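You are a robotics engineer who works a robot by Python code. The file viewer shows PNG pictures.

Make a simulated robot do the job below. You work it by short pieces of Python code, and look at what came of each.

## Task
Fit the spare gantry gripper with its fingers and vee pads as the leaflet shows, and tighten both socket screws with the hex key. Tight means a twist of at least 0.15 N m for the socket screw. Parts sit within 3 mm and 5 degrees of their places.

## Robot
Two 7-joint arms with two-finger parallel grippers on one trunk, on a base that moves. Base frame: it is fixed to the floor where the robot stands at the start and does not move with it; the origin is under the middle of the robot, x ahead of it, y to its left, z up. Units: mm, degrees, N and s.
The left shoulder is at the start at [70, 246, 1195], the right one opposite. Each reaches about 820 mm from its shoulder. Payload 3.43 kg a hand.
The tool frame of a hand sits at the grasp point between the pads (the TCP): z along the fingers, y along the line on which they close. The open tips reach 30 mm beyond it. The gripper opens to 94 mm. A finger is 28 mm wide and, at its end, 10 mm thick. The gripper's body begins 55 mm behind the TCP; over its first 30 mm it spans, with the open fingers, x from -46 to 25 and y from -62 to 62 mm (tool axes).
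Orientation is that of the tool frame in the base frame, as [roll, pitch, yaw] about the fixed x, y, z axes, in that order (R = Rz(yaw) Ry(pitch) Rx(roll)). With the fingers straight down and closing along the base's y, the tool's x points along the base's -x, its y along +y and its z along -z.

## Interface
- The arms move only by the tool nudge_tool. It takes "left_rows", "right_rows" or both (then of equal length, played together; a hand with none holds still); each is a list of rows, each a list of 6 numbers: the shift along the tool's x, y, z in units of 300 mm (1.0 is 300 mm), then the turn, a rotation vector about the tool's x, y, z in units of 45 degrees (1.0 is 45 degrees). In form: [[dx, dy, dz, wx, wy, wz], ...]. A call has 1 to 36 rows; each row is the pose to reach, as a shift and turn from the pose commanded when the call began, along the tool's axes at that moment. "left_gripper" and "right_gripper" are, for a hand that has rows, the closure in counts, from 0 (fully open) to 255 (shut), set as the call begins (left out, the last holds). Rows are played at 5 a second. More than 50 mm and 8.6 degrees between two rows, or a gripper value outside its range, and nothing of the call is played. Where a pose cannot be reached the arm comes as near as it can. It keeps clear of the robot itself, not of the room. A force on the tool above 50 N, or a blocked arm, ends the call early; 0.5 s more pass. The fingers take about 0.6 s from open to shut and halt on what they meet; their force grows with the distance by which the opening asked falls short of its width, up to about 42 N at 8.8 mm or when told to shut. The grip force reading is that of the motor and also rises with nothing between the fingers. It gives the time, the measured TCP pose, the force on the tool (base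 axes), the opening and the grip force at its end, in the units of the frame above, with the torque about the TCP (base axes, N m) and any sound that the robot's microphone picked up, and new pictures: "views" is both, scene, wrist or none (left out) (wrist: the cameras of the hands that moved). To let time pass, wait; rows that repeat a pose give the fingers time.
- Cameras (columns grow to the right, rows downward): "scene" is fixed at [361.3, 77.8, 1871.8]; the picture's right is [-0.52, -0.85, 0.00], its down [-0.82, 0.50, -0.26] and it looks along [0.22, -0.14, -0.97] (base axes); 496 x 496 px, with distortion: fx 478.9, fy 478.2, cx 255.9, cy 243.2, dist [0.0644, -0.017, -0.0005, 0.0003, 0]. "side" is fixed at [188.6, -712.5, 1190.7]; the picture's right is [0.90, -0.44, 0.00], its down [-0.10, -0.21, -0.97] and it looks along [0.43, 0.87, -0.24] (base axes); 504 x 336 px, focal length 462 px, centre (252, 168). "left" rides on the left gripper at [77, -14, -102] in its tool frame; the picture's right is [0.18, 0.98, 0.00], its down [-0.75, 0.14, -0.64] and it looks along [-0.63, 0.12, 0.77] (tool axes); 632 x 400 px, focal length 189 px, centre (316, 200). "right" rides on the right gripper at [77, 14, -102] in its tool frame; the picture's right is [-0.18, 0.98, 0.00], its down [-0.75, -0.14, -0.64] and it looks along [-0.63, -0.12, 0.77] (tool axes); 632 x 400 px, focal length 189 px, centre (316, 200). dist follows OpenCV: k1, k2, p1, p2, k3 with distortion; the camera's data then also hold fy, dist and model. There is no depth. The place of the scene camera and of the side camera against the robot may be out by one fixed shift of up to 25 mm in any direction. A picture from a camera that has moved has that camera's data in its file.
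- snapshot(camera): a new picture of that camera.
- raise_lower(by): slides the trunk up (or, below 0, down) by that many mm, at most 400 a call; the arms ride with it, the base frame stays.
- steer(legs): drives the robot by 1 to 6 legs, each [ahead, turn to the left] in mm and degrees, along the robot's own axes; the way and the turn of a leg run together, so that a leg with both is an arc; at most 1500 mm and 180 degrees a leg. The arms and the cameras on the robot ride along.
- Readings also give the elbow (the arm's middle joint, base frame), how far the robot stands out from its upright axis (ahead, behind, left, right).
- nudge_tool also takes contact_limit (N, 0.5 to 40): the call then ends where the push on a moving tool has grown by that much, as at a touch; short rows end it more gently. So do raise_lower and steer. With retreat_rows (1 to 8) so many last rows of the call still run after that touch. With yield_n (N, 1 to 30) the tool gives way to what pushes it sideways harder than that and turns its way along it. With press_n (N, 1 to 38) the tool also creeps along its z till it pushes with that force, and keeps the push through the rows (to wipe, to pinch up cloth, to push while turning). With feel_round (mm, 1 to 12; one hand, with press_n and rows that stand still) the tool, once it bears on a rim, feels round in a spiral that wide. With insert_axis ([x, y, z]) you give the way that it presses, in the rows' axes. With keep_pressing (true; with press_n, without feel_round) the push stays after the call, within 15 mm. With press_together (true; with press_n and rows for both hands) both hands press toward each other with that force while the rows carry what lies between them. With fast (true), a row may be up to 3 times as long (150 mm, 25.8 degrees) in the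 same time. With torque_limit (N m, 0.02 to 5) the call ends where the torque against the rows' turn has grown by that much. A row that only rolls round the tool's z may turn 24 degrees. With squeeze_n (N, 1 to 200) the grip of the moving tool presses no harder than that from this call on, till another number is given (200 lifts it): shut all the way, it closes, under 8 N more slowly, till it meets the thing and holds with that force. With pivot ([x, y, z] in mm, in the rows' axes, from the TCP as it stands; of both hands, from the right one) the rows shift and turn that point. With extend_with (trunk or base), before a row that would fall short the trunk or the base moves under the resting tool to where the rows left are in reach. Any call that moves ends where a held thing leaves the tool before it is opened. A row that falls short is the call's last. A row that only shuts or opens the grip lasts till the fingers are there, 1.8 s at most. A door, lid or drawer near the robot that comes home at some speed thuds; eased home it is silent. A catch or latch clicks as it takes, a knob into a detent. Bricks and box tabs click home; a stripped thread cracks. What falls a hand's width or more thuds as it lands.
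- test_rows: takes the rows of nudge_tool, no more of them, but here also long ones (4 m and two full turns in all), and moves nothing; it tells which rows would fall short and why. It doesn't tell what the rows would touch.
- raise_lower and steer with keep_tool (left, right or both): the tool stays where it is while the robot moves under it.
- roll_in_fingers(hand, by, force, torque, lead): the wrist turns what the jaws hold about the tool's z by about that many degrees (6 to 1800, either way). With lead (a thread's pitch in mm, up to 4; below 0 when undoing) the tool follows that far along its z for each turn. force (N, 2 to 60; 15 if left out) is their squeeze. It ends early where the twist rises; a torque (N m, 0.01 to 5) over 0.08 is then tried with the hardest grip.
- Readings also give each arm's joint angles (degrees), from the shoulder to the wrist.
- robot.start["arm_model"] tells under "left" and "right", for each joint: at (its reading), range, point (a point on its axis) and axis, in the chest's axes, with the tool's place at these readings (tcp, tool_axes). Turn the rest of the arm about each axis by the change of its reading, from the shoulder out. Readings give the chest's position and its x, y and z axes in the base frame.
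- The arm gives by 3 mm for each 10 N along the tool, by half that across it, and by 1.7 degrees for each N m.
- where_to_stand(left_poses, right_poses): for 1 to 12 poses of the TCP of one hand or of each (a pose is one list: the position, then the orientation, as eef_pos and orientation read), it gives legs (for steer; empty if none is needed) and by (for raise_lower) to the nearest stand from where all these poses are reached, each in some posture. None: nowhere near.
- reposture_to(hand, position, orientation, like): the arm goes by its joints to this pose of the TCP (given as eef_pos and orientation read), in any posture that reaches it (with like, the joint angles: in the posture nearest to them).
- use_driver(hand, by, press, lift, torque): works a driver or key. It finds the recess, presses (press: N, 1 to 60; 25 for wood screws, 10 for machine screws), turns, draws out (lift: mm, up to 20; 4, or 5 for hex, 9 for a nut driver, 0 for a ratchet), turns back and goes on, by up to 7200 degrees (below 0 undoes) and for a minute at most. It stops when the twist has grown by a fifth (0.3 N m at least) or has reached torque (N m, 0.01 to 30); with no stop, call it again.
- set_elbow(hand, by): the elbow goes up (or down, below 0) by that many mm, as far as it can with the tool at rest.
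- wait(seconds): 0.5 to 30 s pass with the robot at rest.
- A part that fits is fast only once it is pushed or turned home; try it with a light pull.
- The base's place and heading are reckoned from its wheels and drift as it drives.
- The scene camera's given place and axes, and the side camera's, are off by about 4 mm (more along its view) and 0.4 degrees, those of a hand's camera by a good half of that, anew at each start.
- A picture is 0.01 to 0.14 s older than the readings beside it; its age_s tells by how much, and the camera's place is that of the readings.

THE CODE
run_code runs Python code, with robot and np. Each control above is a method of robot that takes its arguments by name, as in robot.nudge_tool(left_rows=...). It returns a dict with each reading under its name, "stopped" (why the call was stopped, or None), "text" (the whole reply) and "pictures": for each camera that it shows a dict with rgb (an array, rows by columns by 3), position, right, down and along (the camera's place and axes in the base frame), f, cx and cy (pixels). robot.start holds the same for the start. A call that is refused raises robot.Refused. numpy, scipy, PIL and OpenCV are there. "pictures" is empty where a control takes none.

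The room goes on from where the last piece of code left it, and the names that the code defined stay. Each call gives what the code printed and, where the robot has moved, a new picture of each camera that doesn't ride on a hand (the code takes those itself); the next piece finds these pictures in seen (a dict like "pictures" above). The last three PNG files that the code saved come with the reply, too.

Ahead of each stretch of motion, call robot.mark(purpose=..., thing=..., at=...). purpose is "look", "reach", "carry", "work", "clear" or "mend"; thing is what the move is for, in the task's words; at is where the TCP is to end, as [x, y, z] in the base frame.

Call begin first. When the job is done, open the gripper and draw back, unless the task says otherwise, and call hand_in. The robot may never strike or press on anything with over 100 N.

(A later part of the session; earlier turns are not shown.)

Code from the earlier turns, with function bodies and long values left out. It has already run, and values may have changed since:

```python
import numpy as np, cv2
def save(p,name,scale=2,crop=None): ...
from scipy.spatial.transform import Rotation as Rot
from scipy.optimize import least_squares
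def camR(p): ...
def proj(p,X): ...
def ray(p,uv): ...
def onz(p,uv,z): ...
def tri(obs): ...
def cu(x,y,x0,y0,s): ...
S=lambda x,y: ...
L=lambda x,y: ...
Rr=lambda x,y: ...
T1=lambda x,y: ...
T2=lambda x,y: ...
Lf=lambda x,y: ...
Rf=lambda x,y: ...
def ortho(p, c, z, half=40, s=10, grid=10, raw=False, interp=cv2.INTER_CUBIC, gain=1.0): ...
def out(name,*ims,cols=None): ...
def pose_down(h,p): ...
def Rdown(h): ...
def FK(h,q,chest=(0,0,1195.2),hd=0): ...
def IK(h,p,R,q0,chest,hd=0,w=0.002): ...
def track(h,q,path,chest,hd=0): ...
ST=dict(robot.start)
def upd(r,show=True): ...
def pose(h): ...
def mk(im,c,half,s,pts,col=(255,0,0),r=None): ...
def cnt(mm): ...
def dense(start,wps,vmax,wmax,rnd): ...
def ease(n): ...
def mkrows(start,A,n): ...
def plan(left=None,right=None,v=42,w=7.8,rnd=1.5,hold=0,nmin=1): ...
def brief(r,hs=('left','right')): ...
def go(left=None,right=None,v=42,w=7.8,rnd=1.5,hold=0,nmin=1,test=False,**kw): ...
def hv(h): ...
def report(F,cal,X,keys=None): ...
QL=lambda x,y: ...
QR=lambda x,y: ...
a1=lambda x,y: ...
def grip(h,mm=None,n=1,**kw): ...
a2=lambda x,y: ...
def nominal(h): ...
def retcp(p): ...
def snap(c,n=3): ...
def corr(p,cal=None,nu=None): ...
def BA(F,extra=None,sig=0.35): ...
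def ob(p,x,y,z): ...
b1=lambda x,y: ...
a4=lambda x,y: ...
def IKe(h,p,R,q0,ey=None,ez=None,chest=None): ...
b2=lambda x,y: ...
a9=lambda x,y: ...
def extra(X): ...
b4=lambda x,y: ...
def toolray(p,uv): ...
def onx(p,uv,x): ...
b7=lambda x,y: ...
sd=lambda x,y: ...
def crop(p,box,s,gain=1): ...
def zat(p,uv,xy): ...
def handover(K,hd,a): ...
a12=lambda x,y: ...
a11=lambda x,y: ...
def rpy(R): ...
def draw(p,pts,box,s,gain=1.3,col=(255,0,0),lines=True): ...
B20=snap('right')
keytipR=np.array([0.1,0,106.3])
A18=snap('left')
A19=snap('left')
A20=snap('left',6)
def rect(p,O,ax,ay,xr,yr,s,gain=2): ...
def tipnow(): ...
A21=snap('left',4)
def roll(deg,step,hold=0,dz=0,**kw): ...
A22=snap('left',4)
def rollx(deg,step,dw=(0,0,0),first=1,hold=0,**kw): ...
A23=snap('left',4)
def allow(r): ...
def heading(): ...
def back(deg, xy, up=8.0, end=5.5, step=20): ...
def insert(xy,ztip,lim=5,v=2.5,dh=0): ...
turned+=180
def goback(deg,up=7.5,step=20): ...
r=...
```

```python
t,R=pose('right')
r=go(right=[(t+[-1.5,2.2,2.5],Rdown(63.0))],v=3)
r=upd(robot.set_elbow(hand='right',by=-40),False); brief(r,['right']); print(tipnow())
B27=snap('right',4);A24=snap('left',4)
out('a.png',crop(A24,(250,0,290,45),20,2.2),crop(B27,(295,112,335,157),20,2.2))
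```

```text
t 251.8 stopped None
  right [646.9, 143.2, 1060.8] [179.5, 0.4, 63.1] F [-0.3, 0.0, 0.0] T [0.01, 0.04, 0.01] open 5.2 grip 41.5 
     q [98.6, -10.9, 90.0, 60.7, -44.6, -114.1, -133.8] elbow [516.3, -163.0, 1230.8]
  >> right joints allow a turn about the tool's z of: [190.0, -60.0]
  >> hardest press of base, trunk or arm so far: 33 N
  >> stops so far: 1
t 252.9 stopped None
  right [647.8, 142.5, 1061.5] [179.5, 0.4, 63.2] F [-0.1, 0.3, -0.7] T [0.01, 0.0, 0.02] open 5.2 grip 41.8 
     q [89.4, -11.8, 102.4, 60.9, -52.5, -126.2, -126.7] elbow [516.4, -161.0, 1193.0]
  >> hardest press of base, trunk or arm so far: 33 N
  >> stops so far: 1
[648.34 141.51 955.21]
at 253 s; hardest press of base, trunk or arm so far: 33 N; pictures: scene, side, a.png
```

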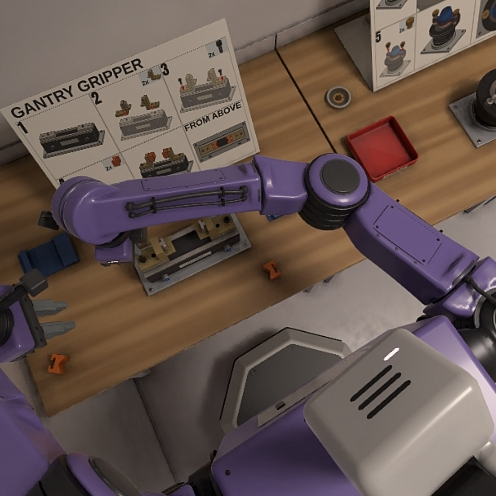

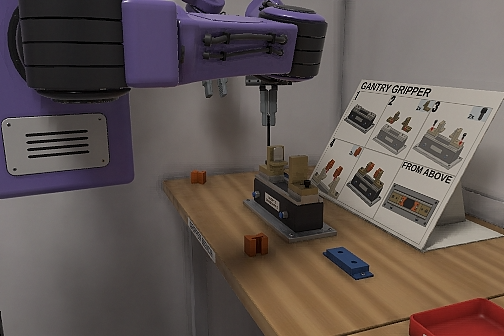

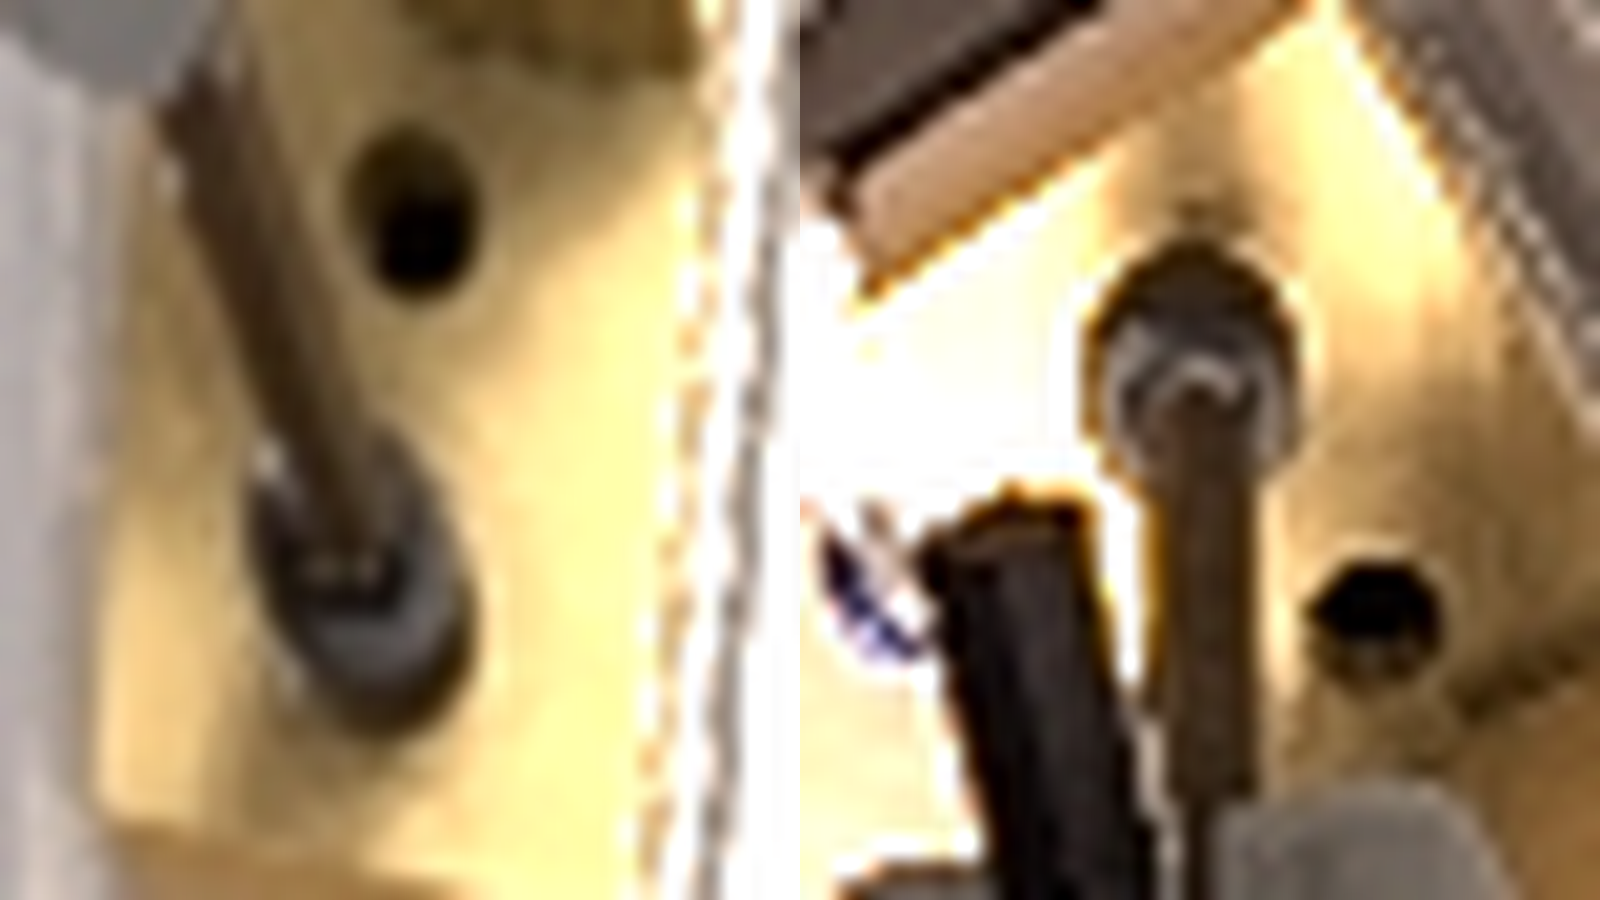

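```python
def insert(xy,ztip,lim=5,v=2.0,dh=0,dz1=1.5):
    # shift only: the tip goes to xy, the hand's lean is left as it is
    t,R=pose('right'); tp=tipnow(); d=np.array([xy[0]-tp[0],xy[1]-tp[1],0])
    Rw=Rot.from_euler('z',dh,degrees=True).as_matrix()@R
    r=go(right=[(t+d+[0,0,-dz1],Rw),(t+d+[0,0,ztip-tp[2]],Rw)],v=v,rnd=0.3,contact_limit=lim); print('  tip',tipnow()); return r
r=insert((647.6,141.7),944); print(allow(r))
```

```text
t 254.5 stopped stopped in row 5 (right hand): the force on the tool changed by as much as was asked; the commanded pose now lies on the row's line, as far along as the tool got
  right [646.1, 143.6, 1058.8] [179.5, 0.4, 63.1] F [0.0, 0.1, 0.2] T [0.02, -0.05, 0.01] open 5.2 grip 41.8 
     q [89.4, -11.8, 101.9, 61.2, -52.5, -125.6, -126.8] elbow [516.4, -161.0, 1193.0]
  >> right joints allow a turn about the tool's z of: [260.0, -60.0]
  >> hardest press of base, trunk or arm so far: 33 N
  >> stops so far: 1
  >> stopped in row 5 (right hand): the force on the tool changed by as much as was asked; the commanded pose now lies on the row's line, as far along as the tool got
  tip [646.64 142.61 952.51]
[260.0, -60.0]
at 254 s; hardest press of base, trunk or arm so far: 33 N; pictures: scene, side
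```

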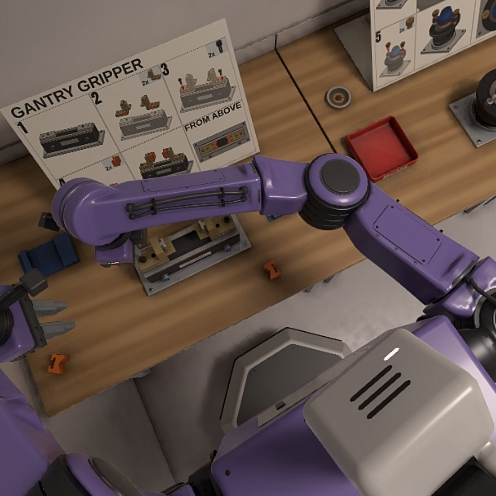

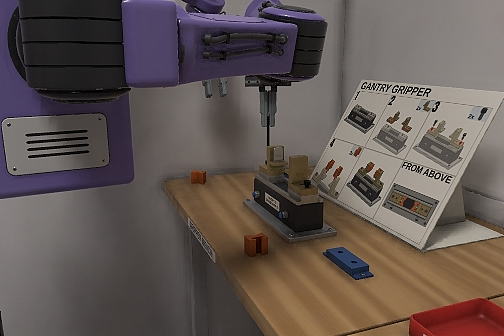

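```python
A25=snap('left',8); B28=snap('right',6)
from scipy.ndimage import map_coordinates
def gray(p): return p['rgb'].astype(float).mean(2)
def shift(pa,pb,box):
    ga,gb=gray(pa),gray(pb); yy,xx=np.mgrid[box[1]:box[3]:.5,box[0]:box[2]:.5]
    a=map_coordinates(ga,[yy,xx],order=3)
    f=lambda v:(map_coordinates(gb,[yy+v[1],xx+v[0]],order=3)*v[2]+v[3]-a).ravel()
    return least_squares(f,[0,0,1,0]).x[:2]
for nm,p in [('A19',A19),('A20',A20),('A21',A21),('A22',A22),('A23',A23),('A24',A24),('A25',A25)]:
    ref=shift(A18,p,(243,58,312,88)); hd=shift(A18,p,(263,31,275,39)); print(nm,'plate',ref,'head-plate',hd-ref)
print(proj(corr(A18),[[647,143,944],[647,143,943]]))
Sd=snap('side',8)
out('a.png',crop(A18,(250,0,290,45),16,2.2),crop(A25,(250,0,290,45),16,2.2),crop(B28,(295,112,335,157),16,1.6))
```

```text
A19 plate [-0.15 -0.23] head-plate [-0.2  -0.09]
A20 plate [-0.16 -0.13] head-plate [-0.05 -0.1 ]
A21 plate [-0.19 -0.22] head-plate [-0.05 -0.26]
A22 plate [-0.52 -0.22] head-plate [ 0.15 -0.34]
A23 plate [-0.76  0.11] head-plate [-0.02  0.02]
A24 plate [-0.27 -0.16] head-plate [0.07 0.07]
A25 plate [-0.21 -0.17] head-plate [0.11 0.05]
[[268.58  31.01]
 [268.72  31.41]]
at 254 s; hardest press of base, trunk or arm so far: 33 N; pictures: a.png
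```

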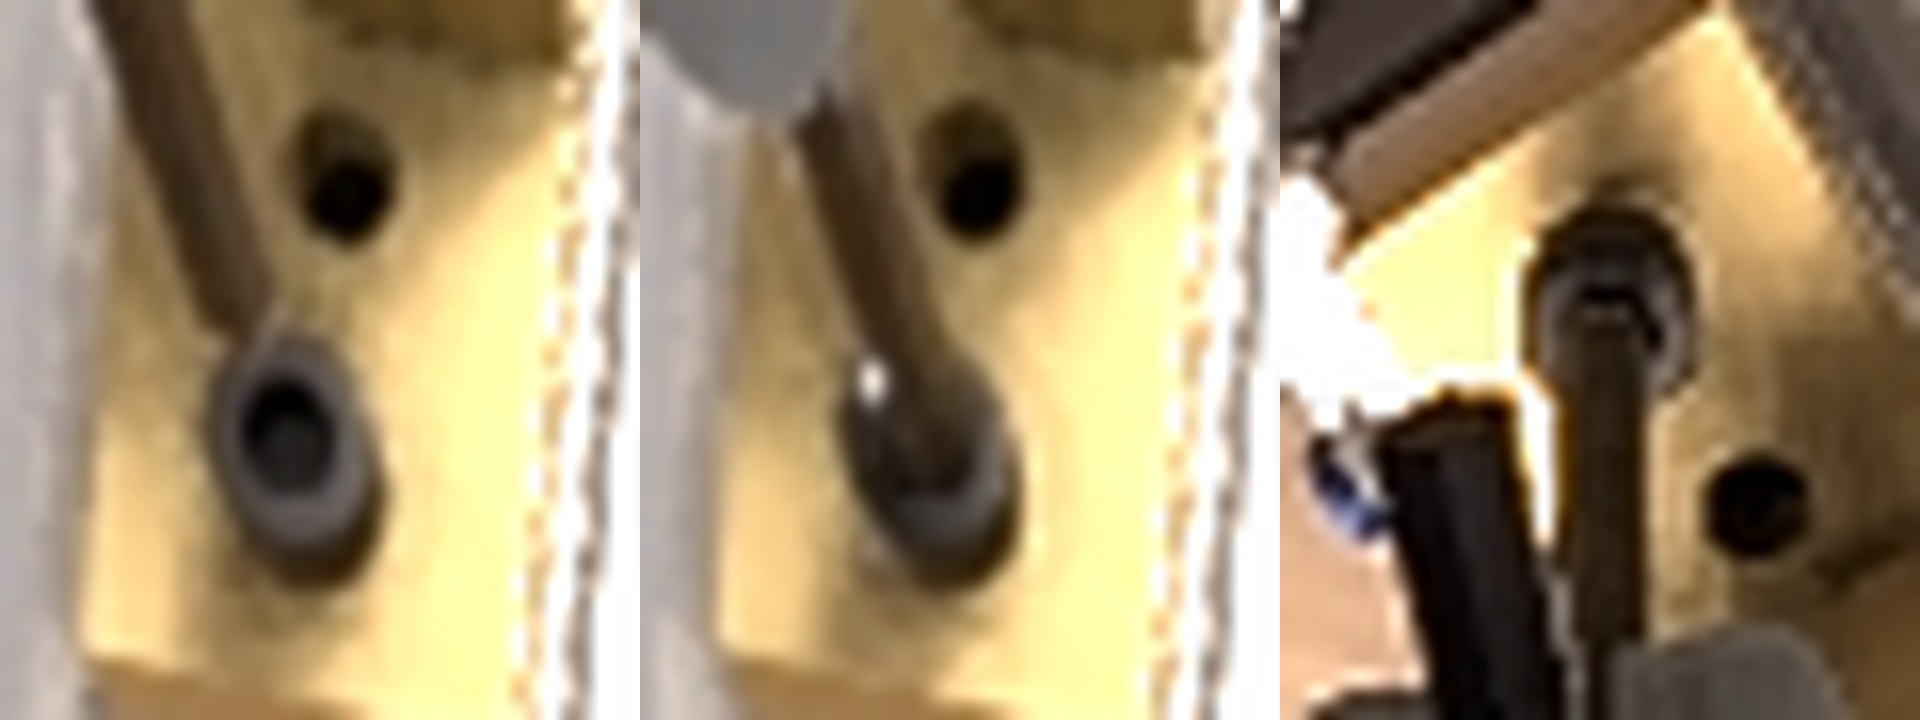

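```python
def seq(angs,dw=(0,0,0),**kw):
    t,R=pose('right'); d=R.T@np.array(dw,float)
    rows=[[float(x) for x in list(d/300)+[0,0,a/45]] for a in angs]
    r=upd(robot.nudge_tool(right_rows=rows,**kw),False); brief(r,['right']); print('  tip',tipnow(),r.get('right_mean force')); return r
r=seq([0,-2,-4,-6,-4,-2,0,2,4,6,8,10,10],dw=(0.4,-0.3,0),press_n=4)
```

```text
t 257.3 stopped None
  right [647.7, 142.8, 1053.8] [179.9, -0.1, 53.0] F [0.3, 1.3, 2.4] T [0.16, -0.05, 0.02] open 5.2 grip 42.3 
     q [90.9, -10.8, 99.0, 61.9, -51.9, -121.5, -118.9] elbow [513.4, -163.9, 1198.1]
  >> right joints allow a turn about the tool's z of: [250.0, -70.0]
  >> hardest press of base, trunk or arm so far: 33 N
  >> stops so far: 1
  tip [648.02 142.92 947.5 ] None
at 257 s; hardest press of base, trunk or arm so far: 33 N; pictures: scene, side
```

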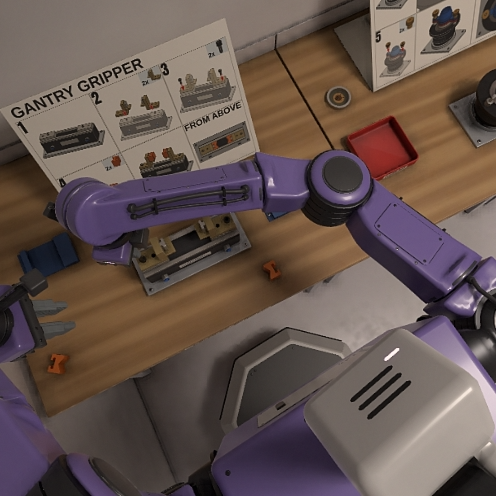

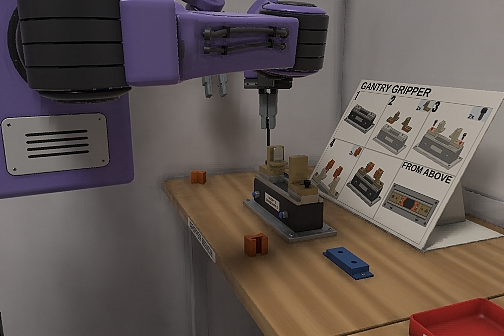

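```python
r=rollx(170,12,hold=2,press_n=6,torque_limit=0.25); turned+=180
A26=snap('left',8); ref=shift(A18,A26,(243,58,312,88)); print(shift(A18,A26,(263,31,275,39))-ref)
```

```text
t 260.9 stopped None
  right [647.2, 142.9, 1053.0] [-180.0, 0.1, -116.9] F [0.7, 2.4, 6.7] T [0.22, -0.03, 0.02] open 5.2 grip 41.7 
     q [120.0, -16.2, 59.6, 61.8, -18.6, -88.6, 26.1] elbow [480.3, -143.1, 1315.0]
  >> right joints allow a turn about the tool's z of: [30.0, -240.0]
  >> hardest press of base, trunk or arm so far: 33 N
  >> stops so far: 1
  tip [647.24 142.98 946.7 ] [0.12, 1.85, 5.77]
[0.33 0.14]
at 261 s; hardest press of base, trunk or arm so far: 33 N; pictures: scene, side
```

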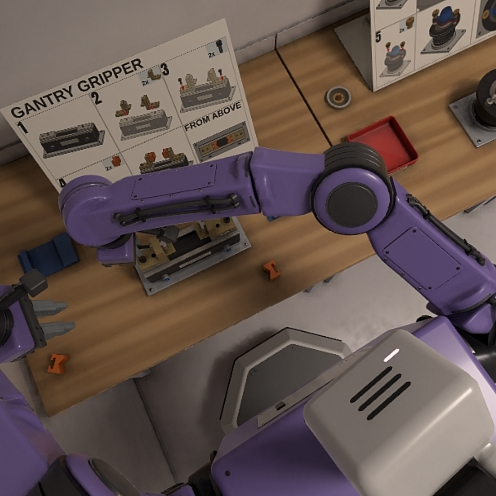

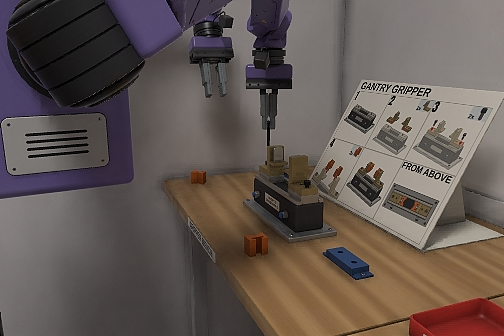

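```python
import io,contextlib
def cycle_in(xy,zbot,backdeg=180,ez=1195):
    r=goback(backdeg,up=8)
    if r['stopped']: return False
    if ez is not None and r['right_elbow'][2]-ez>12:
        r=upd(robot.set_elbow(hand='right',by=float(ez-r['right_elbow'][2])),False); print('  elbow',r['right_elbow'],'tip',tipnow())
    tp=tipnow(); aim=tp[:2]+0.7*(np.array(xy)-tp[:2])
    r=insert(aim,zbot-3)
    if tipnow()[2]>zbot+2.5:
        tp=tipnow(); d=np.r_[0.7*(np.array(xy)-tp[:2]),0]
        r=seq([0,-3,-6,-3,0,3,6,3,0,0],dw=d,press_n=4)
    print('allow',allow(r),'q1',r['right_joint angles'][0])
    return tipnow()[2]<zbot+2.5
print(cycle_in((647.6,142.4),946.8))
```

```text
t 263.9 stopped None
  right [646.2, 141.7, 1058.7] [179.5, 0.1, 63.2] F [0.3, -1.0, 0.1] T [0.0, -0.05, -0.01] open 5.2 grip 42.4 
     q [96.0, -10.3, 92.8, 62.2, -47.6, -115.9, -131.9] elbow [516.6, -165.0, 1221.7]
  >> right joints allow a turn about the tool's z of: [210.0, -60.0]
  >> hardest press of base, trunk or arm so far: 33 N
  >> stops so far: 1
  tip [646.99 141.21 952.4 ]
  elbow [516.7, -163.2, 1193.4] tip [646.97 141.25 952.31]
t 266.4 stopped stopped in row 5 (right hand): the force on the tool changed by as much as was asked; the commanded pose now lies on the row's line, as far along as the tool got
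  right [647.0, 142.7, 1058.3] [179.4, 0.2, 62.9] F [0.3, -0.4, 0.5] T [-0.02, -0.06, 0.04] open 5.2 grip 42.0 
     q [89.6, -11.3, 101.5, 61.7, -52.8, -124.6, -127.1] elbow [515.2, -164.5, 1194.4]
  >> right joints allow a turn about the tool's z of: [260.0, -60.0]
  >> hardest press of base, trunk or arm so far: 33 N
  >> stops so far: 1
  >> stopped in row 5 (right hand): the force on the tool changed by as much as was asked; the commanded pose now lies on the row's line, as far along as the tool got
  tip [647.87 141.95 952.01]
t 268.8 stopped None
  right [646.7, 142.9, 1053.2] [179.7, 0.4, 63.0] F [0.3, -0.4, 4.0] T [0.0, 0.01, 0.01] open 5.2 grip 42.3 
     q [90.1, -11.4, 99.9, 61.2, -52.5, -122.9, -128.3] elbow [514.2, -160.0, 1193.1]
  >> right joints allow a turn about the tool's z of: [250.0, -60.0]
  >> hardest press of base, trunk or arm so far: 33 N
  >> stops so far: 1
  tip [646.9  142.08 946.9 ] None
allow [250.0, -60.0] q1 90.1
True
at 269 s; hardest press of base, trunk or arm so far: 33 N; pictures: scene, side
```

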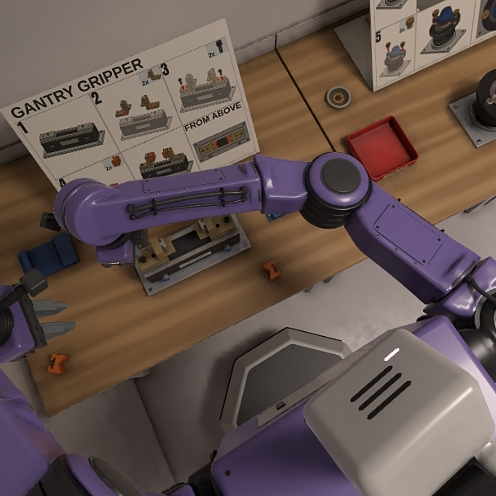

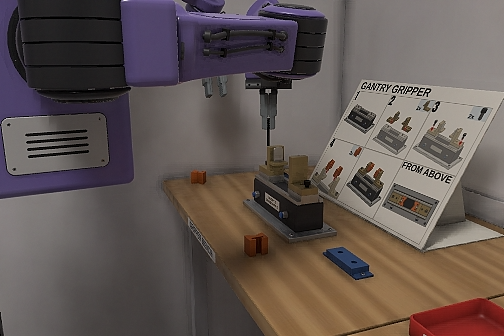

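```python
r=rollx(180,8,hold=2,press_n=6,torque_limit=0.25); turned+=180
```

```text
t 274.0 stopped None
  right [646.3, 144.3, 1051.7] [-179.8, -0.4, -117.1] F [-0.5, -0.4, 6.5] T [-0.01, -0.01, 0.0] open 5.2 grip 42.3 
     q [120.3, -17.3, 58.6, 60.8, -17.0, -89.0, 25.8] elbow [480.5, -138.5, 1313.6]
  >> right joints allow a turn about the tool's z of: [20.0, -240.0]
  >> hardest press of base, trunk or arm so far: 33 N
  >> stops so far: 1
  tip [646.25 143.38 945.4 ] [0.18, -0.26, 5.41]
at 274 s; hardest press of base, trunk or arm so far: 33 N; pictures: scene, side
```

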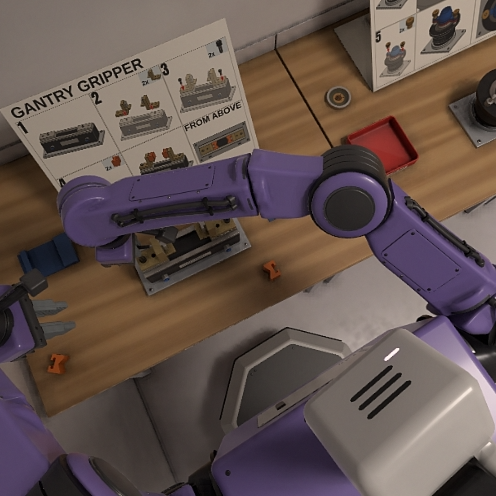

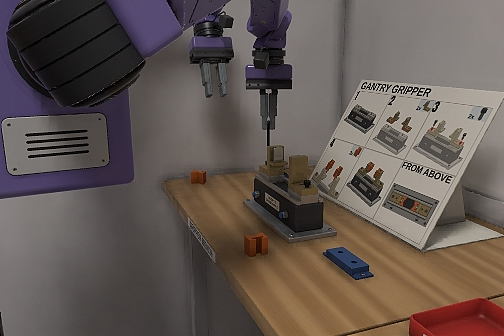

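```python
def cycle_in(xy,zbot,backdeg=180,ez=1195):
    r=goback(backdeg,up=9.5)
    if r['stopped']: return False
    if ez is not None and r['right_elbow'][2]-ez>12:
        r=upd(robot.set_elbow(hand='right',by=float(ez-r['right_elbow'][2])),False); print('  elbow',r['right_elbow'],'tip',tipnow())
    tp=tipnow(); d=np.r_[0.7*(np.array(xy)-tp[:2]),0]
    r=seq([0,0,0,-3,-6,-3,0,3,6,3,0,0],dw=d,press_n=4)
    print('allow',allow(r),'q1',r['right_joint angles'][0])
    return tipnow()[2]<zbot+2.5
ok=cycle_in((647.3,142.4),945.8); print(ok)
if ok and ST['right_joint angles'][0]<92.5:
    r=rollx(180,6,hold=2,press_n=6,torque_limit=0.25); turned+=180
```

```text
t 277.1 stopped None
  right [646.1, 142.1, 1060.0] [179.4, 0.2, 63.0] F [-0.1, -0.3, 0.5] T [-0.01, 0.0, 0.01] open 5.2 grip 42.1 
     q [95.7, -10.7, 93.0, 61.6, -47.7, -116.1, -131.9] elbow [517.3, -165.7, 1221.9]
  >> right joints allow a turn about the tool's z of: [200.0, -60.0]
  >> hardest press of base, trunk or arm so far: 33 N
  >> stops so far: 1
  tip [646.97 141.35 953.71]
  elbow [515.2, -162.5, 1195.1] tip [647.1  141.64 953.4 ]
t 280.6 stopped None
  right [646.3, 142.7, 1053.1] [179.5, 0.2, 63.2] F [1.4, 0.3, 4.8] T [0.01, -0.05, -0.02] open 5.2 grip 42.3 
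     q [91.3, -11.3, 98.8, 61.2, -51.5, -121.8, -129.0] elbow [515.4, -164.0, 1197.8]
  >> right joints allow a turn about the tool's z of: [240.0, -60.0]
  >> hardest press of base, trunk or arm so far: 33 N
  >> stops so far: 1
  tip [647.01 142.04 946.8 ] None
allow [240.0, -60.0] q1 91.3
True
t 287.4 stopped None
  right [647.2, 142.7, 1051.4] [-179.8, 0.0, -117.0] F [0.3, -0.3, 6.1] T [0.01, -0.01, 0.03] open 5.2 grip 41.8 
     q [121.6, -17.5, 57.4, 61.2, -15.7, -87.9, 24.7] elbow [472.6, -137.1, 1311.8]
  >> right joints allow a turn about the tool's z of: [10.0, -240.0]
  >> hardest press of base, trunk or arm so far: 33 N
  >> stops so far: 1
  tip [647.49 142.44 945.1 ] [-0.43, -0.59, 6.11]
at 287 s; hardest press of base, trunk or arm so far: 33 N; pictures: scene, side
```

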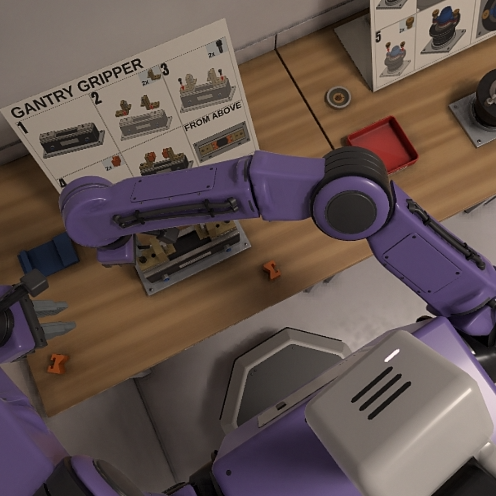

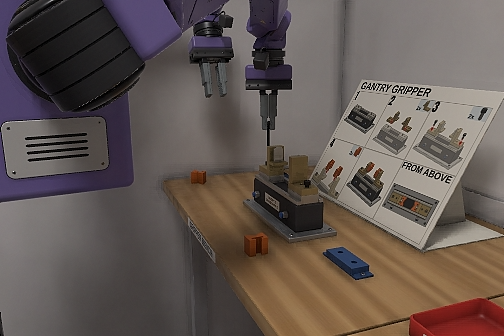

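```python
A27=snap('left',8); ref=shift(A18,A27,(243,58,312,88)); print(shift(A18,A27,(263,31,275,39))-ref)
Sd6=snap('side',10)
out('a.png',crop(Sd,(255,150,320,200),14,2),crop(Sd6,(255,150,320,200),14,2))
ok=cycle_in((647.3,142.4),945.6,ez=1190); print(ok)
if ok and ST['right_joint angles'][0]<92.5:
    r=rollx(180,6,hold=2,press_n=6,torque_limit=0.25); turned+=180
```

```text
[0.4  0.68]
t 290.4 stopped None
  right [645.8, 143.4, 1057.8] [179.5, 0.4, 63.2] F [0.5, 0.3, -0.5] T [-0.02, -0.02, -0.01] open 5.2 grip 42.6 
     q [97.9, -11.1, 91.0, 60.8, -45.4, -114.7, -133.3] elbow [513.5, -164.0, 1228.8]
  >> right joints allow a turn about the tool's z of: [190.0, -60.0]
  >> hardest press of base, trunk or arm so far: 33 N
  >> stops so far: 1
  tip [646.34 142.41 951.51]
  elbow [514.3, -160.1, 1190.2] tip [646.52 142.47 951.6 ]
t 294.0 stopped None
  right [647.6, 142.7, 1052.4] [180.0, 0.4, 63.2] F [-0.8, -0.8, 3.7] T [-0.01, 0.05, -0.02] open 5.2 grip 42.3 
     q [89.9, -11.6, 100.4, 60.7, -52.3, -123.5, -128.4] elbow [515.8, -161.5, 1190.8]
  >> right joints allow a turn about the tool's z of: [250.0, -60.0]
  >> hardest press of base, trunk or arm so far: 33 N
  >> stops so far: 1
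  tip [647.31 142.13 946.1 ] None
allow [250.0, -60.0] q1 89.9
True
t 300.9 stopped None
  right [645.8, 143.3, 1051.9] [-179.3, -0.4, -117.0] F [-1.0, -0.9, 7.0] T [-0.17, 0.06, 0.05] open 5.2 grip 41.8 
     q [120.4, -17.4, 58.7, 60.8, -17.5, -89.0, 26.1] elbow [479.5, -137.3, 1308.8]
  >> right joints allow a turn about the tool's z of: [20.0, -240.0]
  >> hardest press of base, trunk or arm so far: 33 N
  >> stops so far: 1
  tip [646.57 141.96 945.61] [-0.32, -1.05, 6.0]
at 301 s; hardest press of base, trunk or arm so far: 33 N; pictures: scene, side, a.png
```

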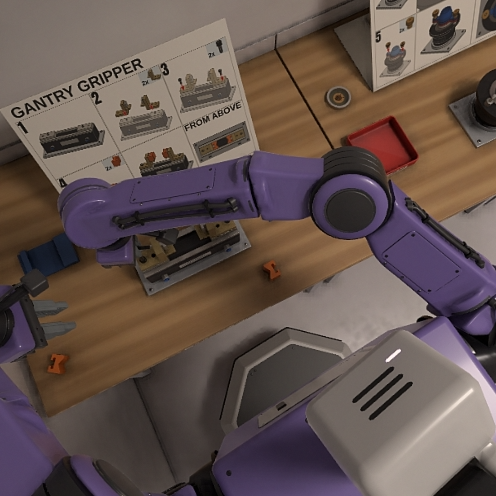

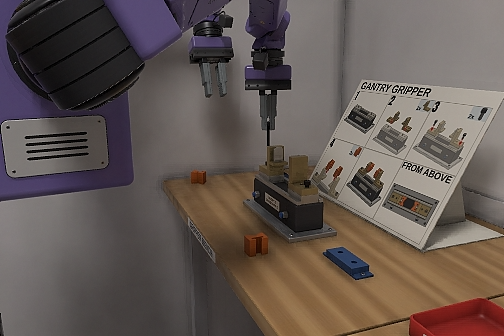

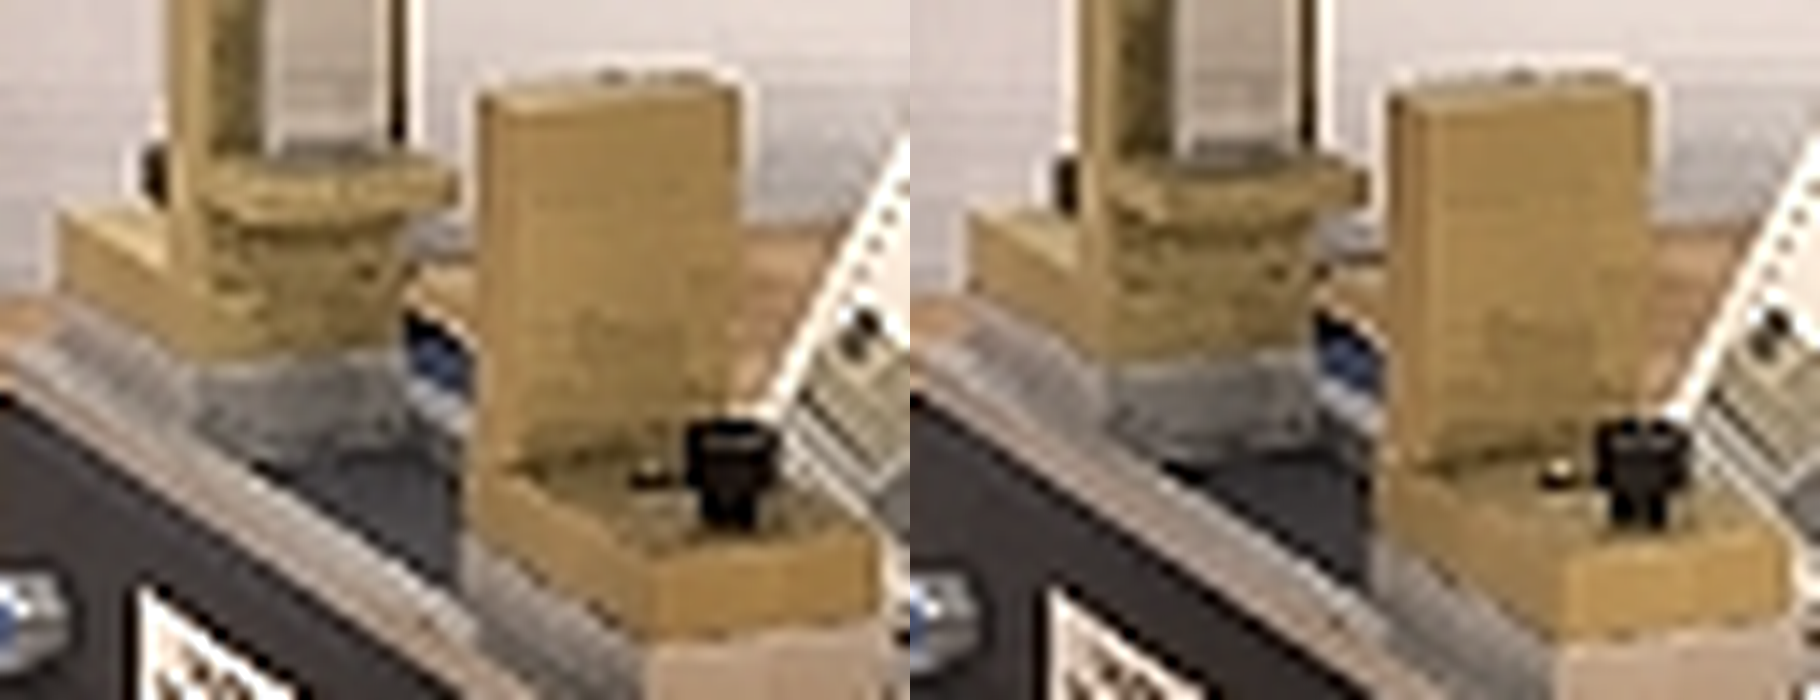

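```python
Sd7=snap('side',12); cs=corr(Sd7)
u_=hv(85.1); v_=hv(175.1)
def ringpts(c,r,z): return [np.array([c[0]+r*np.cos(a),c[1]+r*np.sin(a),z]) for a in np.linspace(0,2*np.pi,25)]
def drawm(p,polys,box,s,gain=2,off=(0,0)):
    im=np.ascontiguousarray(crop(p,box,s,gain))
    for pts in polys:
        uv=(proj(corr(p),np.array(pts))+off-box[:2])*s
        cv2.polylines(im,[np.round(uv*16).astype(np.int32)],False,(255,0,0),1,cv2.LINE_AA,4)
    return im
def foot(c,sg,z): return [np.r_[c,z]+sg*a*u_+b*v_ for a,b in [(-31,17),(11.7,17),(11.7,-17),(-31,-17)]]
cL=(647.1,142.8);cR=(632.2,-36.7)
pol=[foot(cL,1,940),foot(cR,-1,940),ringpts(cL,6.5,940),ringpts(cL,6.5,948),ringpts(cR,6.5,940),ringpts(cR,6.5,948)]
out('a.png',drawm(Sd7,pol,(255,152,280,177),32),drawm(Sd7,pol,(294,174,319,199),32))
out('b.png',crop(Sd7,(255,152,280,177),32,2),crop(Sd7,(294,174,319,199),32,2))
```

```text
at 301 s; hardest press of base, trunk or arm so far: 33 N; pictures: a.png, b.png
```

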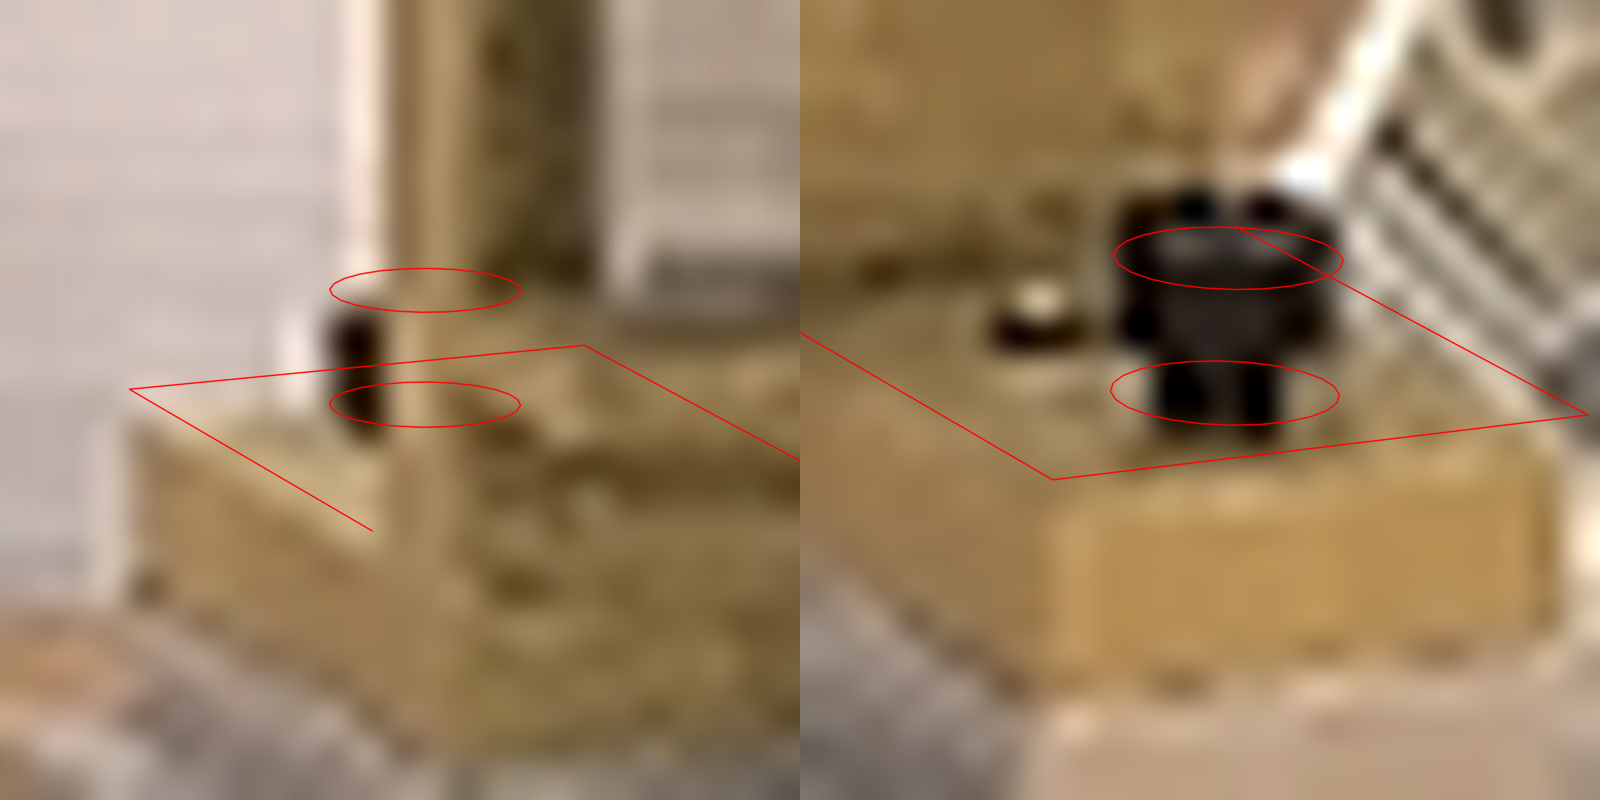

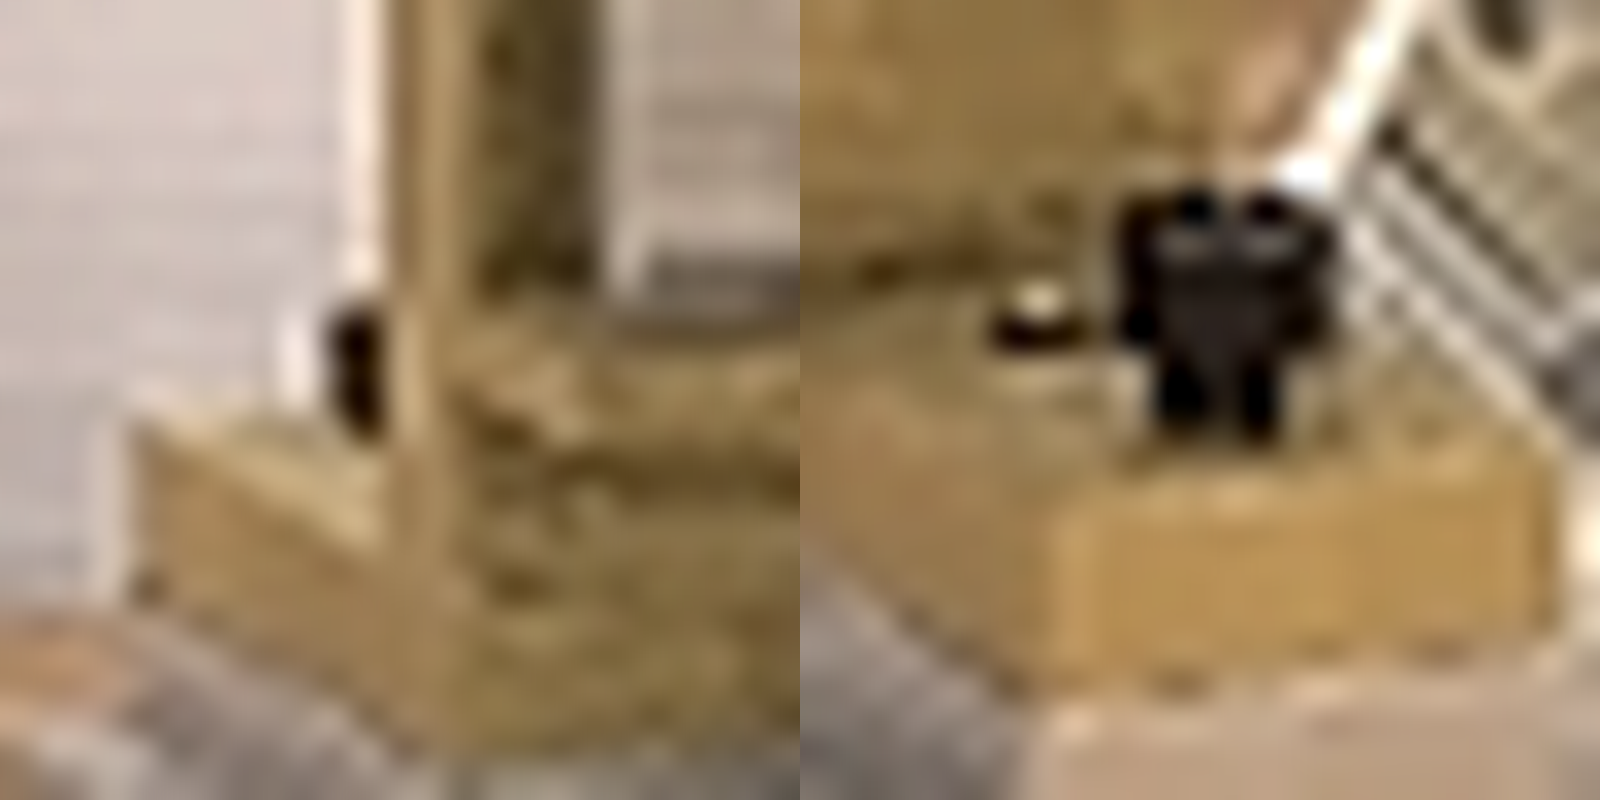

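```python
ok=cycle_in((647.3,142.4),945.2,ez=1190); print(ok)
if ok and ST['right_joint angles'][0]<92.5:
    r=rollx(180,6,hold=2,press_n=6,torque_limit=0.25); turned+=180
```

```text
t 303.9 stopped None
  right [646.2, 144.2, 1057.3] [179.3, 0.2, 63.1] F [-0.8, 0.9, -0.4] T [-0.01, 0.0, 0.0] open 5.2 grip 42.0 
     q [96.1, -11.1, 92.8, 61.1, -47.4, -116.1, -132.1] elbow [513.8, -164.8, 1219.0]
  >> right joints allow a turn about the tool's z of: [200.0, -60.0]
  >> hardest press of base, trunk or arm so far: 33 N
  >> stops so far: 1
  tip [647.24 143.37 951.01]
  elbow [515.8, -161.2, 1196.8] tip [647.63 143.17 951.11]
t 307.4 stopped None
  right [646.4, 142.4, 1052.0] [179.7, 0.0, 62.8] F [1.2, 1.2, 4.4] T [0.04, -0.01, 0.01] open 5.2 grip 41.7 
     q [90.4, -11.1, 99.1, 61.6, -52.5, -121.6, -128.8] elbow [516.2, -160.7, 1196.0]
  >> right joints allow a turn about the tool's z of: [250.0, -60.0]
  >> hardest press of base, trunk or arm so far: 33 N
  >> stops so far: 1
  tip [646.94 142.23 945.7 ] None
allow [250.0, -60.0] q1 90.4
True
t 314.3 stopped None
  right [646.9, 143.5, 1049.8] [-179.8, -0.2, -116.9] F [0.2, -0.3, 5.3] T [-0.03, 0.04, 0.02] open 5.2 grip 42.0 
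     q [120.7, -17.3, 57.9, 61.3, -16.8, -88.1, 25.1] elbow [477.6, -135.2, 1314.2]
  >> right joints allow a turn about the tool's z of: [20.0, -240.0]
  >> hardest press of base, trunk or arm so far: 33 N
  >> stops so far: 1
  tip [647.02 142.91 943.5 ] [-0.8, -0.48, 5.9]
at 314 s; hardest press of base, trunk or arm so far: 33 N; pictures: scene, side
```

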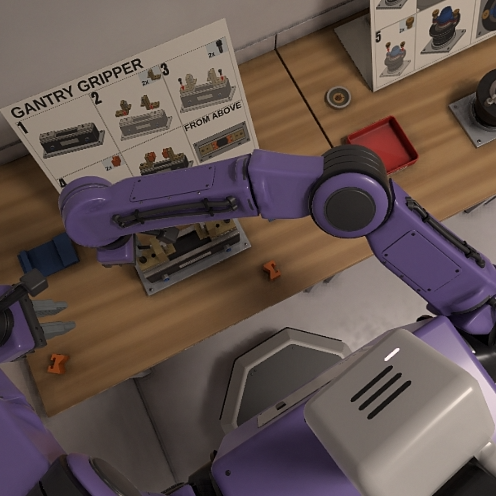

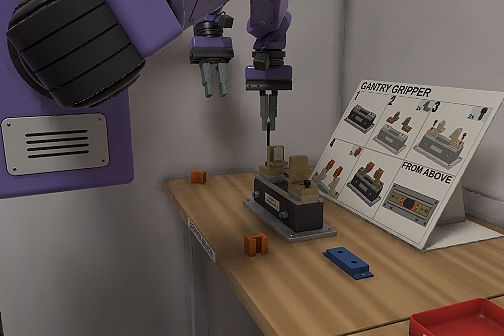

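```python
def goback(deg,up=12,step=20):
    t,R=pose('right'); n=int(np.ceil(abs(deg)/step))
    rows=[[0,0,-up*.5/300,0,0,0],[0,0,-up*.9/300,0,0,0],[0,0,-up/300,0,0,0]]+[[0,0,-(up-1.5*(u>.9))/300,0,0,-deg*u/45] for u in ease(n+2)]
    r=upd(robot.nudge_tool(right_rows=[[float(x) for x in q] for q in rows]),False); brief(r,['right']); print('  tip',tipnow()); return r
def cycle_in(xy,zbot,backdeg=180,ez=1195):
    r=goback(backdeg,up=12.5)
    if r['stopped']: return False
    if ez is not None and r['right_elbow'][2]-ez>12:
        r=upd(robot.set_elbow(hand='right',by=float(ez-r['right_elbow'][2])),False); print('  elbow',r['right_elbow'],'tip',tipnow())
    tp=tipnow(); d=np.r_[0.7*(np.array(xy)-tp[:2]),0]
    r=seq([0,0,0,-3,-5,-2,1,4,6,3,0,0],dw=d,press_n=4)
    print('allow',allow(r),'q1',r['right_joint angles'][0])
    return tipnow()[2]<zbot+2.5
ok=cycle_in((647.3,142.4),944.8,ez=1190); print(ok)
if ok and ST['right_joint angles'][0]<92.5:
    r=rollx(180,6,hold=2,press_n=6,torque_limit=0.25); turned+=180
```

```text
t 317.5 stopped None
  right [647.3, 143.3, 1060.2] [179.5, 0.1, 63.0] F [-0.9, 0.6, -0.5] T [-0.01, 0.0, 0.01] open 5.2 grip 42.0 
     q [97.6, -10.9, 91.2, 61.1, -45.9, -114.6, -133.1] elbow [516.0, -162.6, 1226.0]
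  >> right joints allow a turn about the tool's z of: [200.0, -60.0]
  >> hardest press of base, trunk or arm so far: 33 N
  >> stops so far: 1
  tip [648.09 142.8  953.9 ]
  elbow [516.0, -162.7, 1186.2] tip [648.2  142.74 951.9 ]
t 321.6 stopped None
  right [647.5, 142.8, 1050.9] [179.6, 0.1, 62.9] F [1.3, 0.3, 2.5] T [0.0, -0.07, 0.04] open 5.2 grip 42.0 
     q [89.0, -11.3, 100.9, 61.7, -53.6, -123.5, -127.7] elbow [519.5, -163.3, 1189.8]
  >> right joints allow a turn about the tool's z of: [260.0, -60.0]
  >> hardest press of base, trunk or arm so far: 33 N
  >> stops so far: 1
  tip [648.12 142.39 944.6 ] None
allow [260.0, -60.0] q1 89.0
True
t 327.7 stopped stopped in row 19 (right hand): the torque grew by the amount asked; the commanded pose is now the measured one
  right [647.4, 142.4, 1050.7] [179.8, -0.6, -41.6] F [0.2, -0.7, 0.5] T [-0.04, 0.01, 0.01] open 5.2 grip 41.6 
     q [107.3, -11.7, 76.6, 61.8, -36.2, -101.2, -36.9] elbow [500.2, -159.5, 1262.9]
  >> right joints allow a turn about the tool's z of: [120.0, -160.0]
  >> hardest press of base, trunk or arm so far: 33 N
  >> stops so far: 1
  >> stopped in row 19 (right hand): the torque grew by the amount asked; the commanded pose is now the measured one
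  tip [648.06 141.32 944.41] None
at 328 s; hardest press of base, trunk or arm so far: 33 N; pictures: scene, side
```

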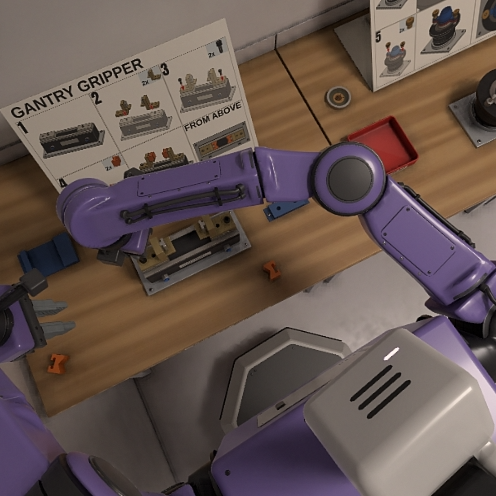

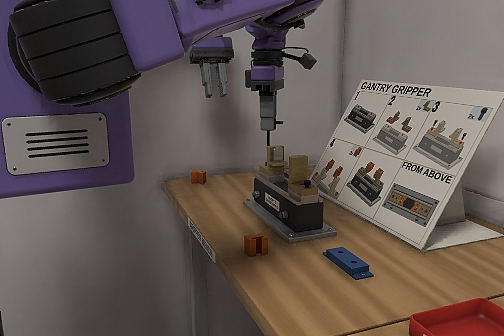

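```python
r=rollx(3,1,hold=2,press_n=6,torque_limit=0.4)
print(r['right_torque'],heading())
```

```text
t 329.2 stopped None
  right [645.1, 142.8, 1050.3] [-179.9, -0.5, -44.3] F [1.0, 0.2, 4.7] T [-0.05, 0.11, 0.17] open 5.2 grip 41.9 
     q [107.7, -11.8, 76.0, 61.7, -35.7, -100.6, -34.9] elbow [506.4, -160.8, 1266.5]
  >> right joints allow a turn about the tool's z of: [120.0, -160.0]
  >> hardest press of base, trunk or arm so far: 33 N
  >> stops so far: 1
  tip [645.97 142.22 944.01] [0.48, 0.49, 5.6]
[-0.05, 0.11, 0.17] -44.3
at 329 s; hardest press of base, trunk or arm so far: 33 N; pictures: scene, side
```

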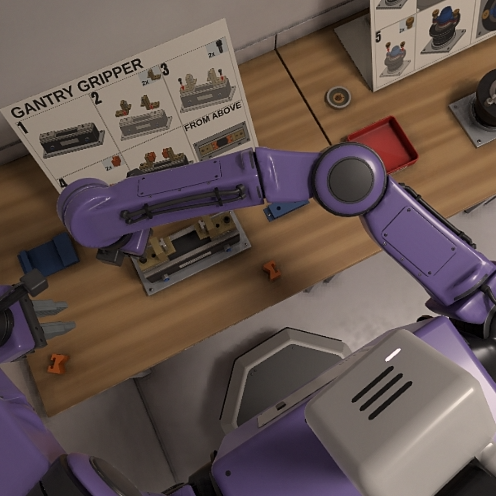

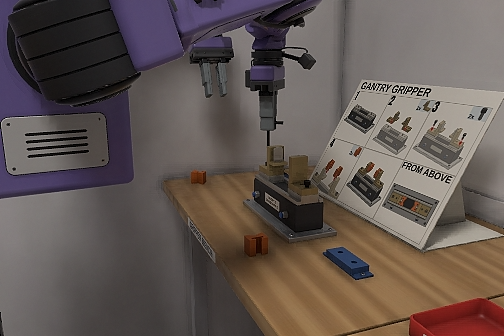

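```python
r=rollx(5,1,hold=2,press_n=6,torque_limit=0.3)
print(r['right_torque'],heading())
B29=snap('right',4); out('a.png',crop(B20,(270,90,360,220),6,1.5),crop(B29,(270,90,360,220),6,1.5))
```

```text
t 330.8 stopped None
  right [645.2, 143.0, 1050.3] [179.9, -0.6, -48.8] F [0.1, -0.2, 4.6] T [-0.08, 0.05, 0.25] open 5.2 grip 41.4 
     q [108.5, -12.2, 74.8, 61.4, -34.5, -99.9, -30.9] elbow [500.9, -159.5, 1269.4]
  >> right joints allow a turn about the tool's z of: [110.0, -170.0]
  >> hardest press of base, trunk or arm so far: 33 N
  >> stops so far: 1
  tip [645.86 141.97 944.01] [0.5, -0.07, 5.96]
[-0.08, 0.05, 0.25] -48.8
at 331 s; hardest press of base, trunk or arm so far: 33 N; pictures: scene, side, a.png
```

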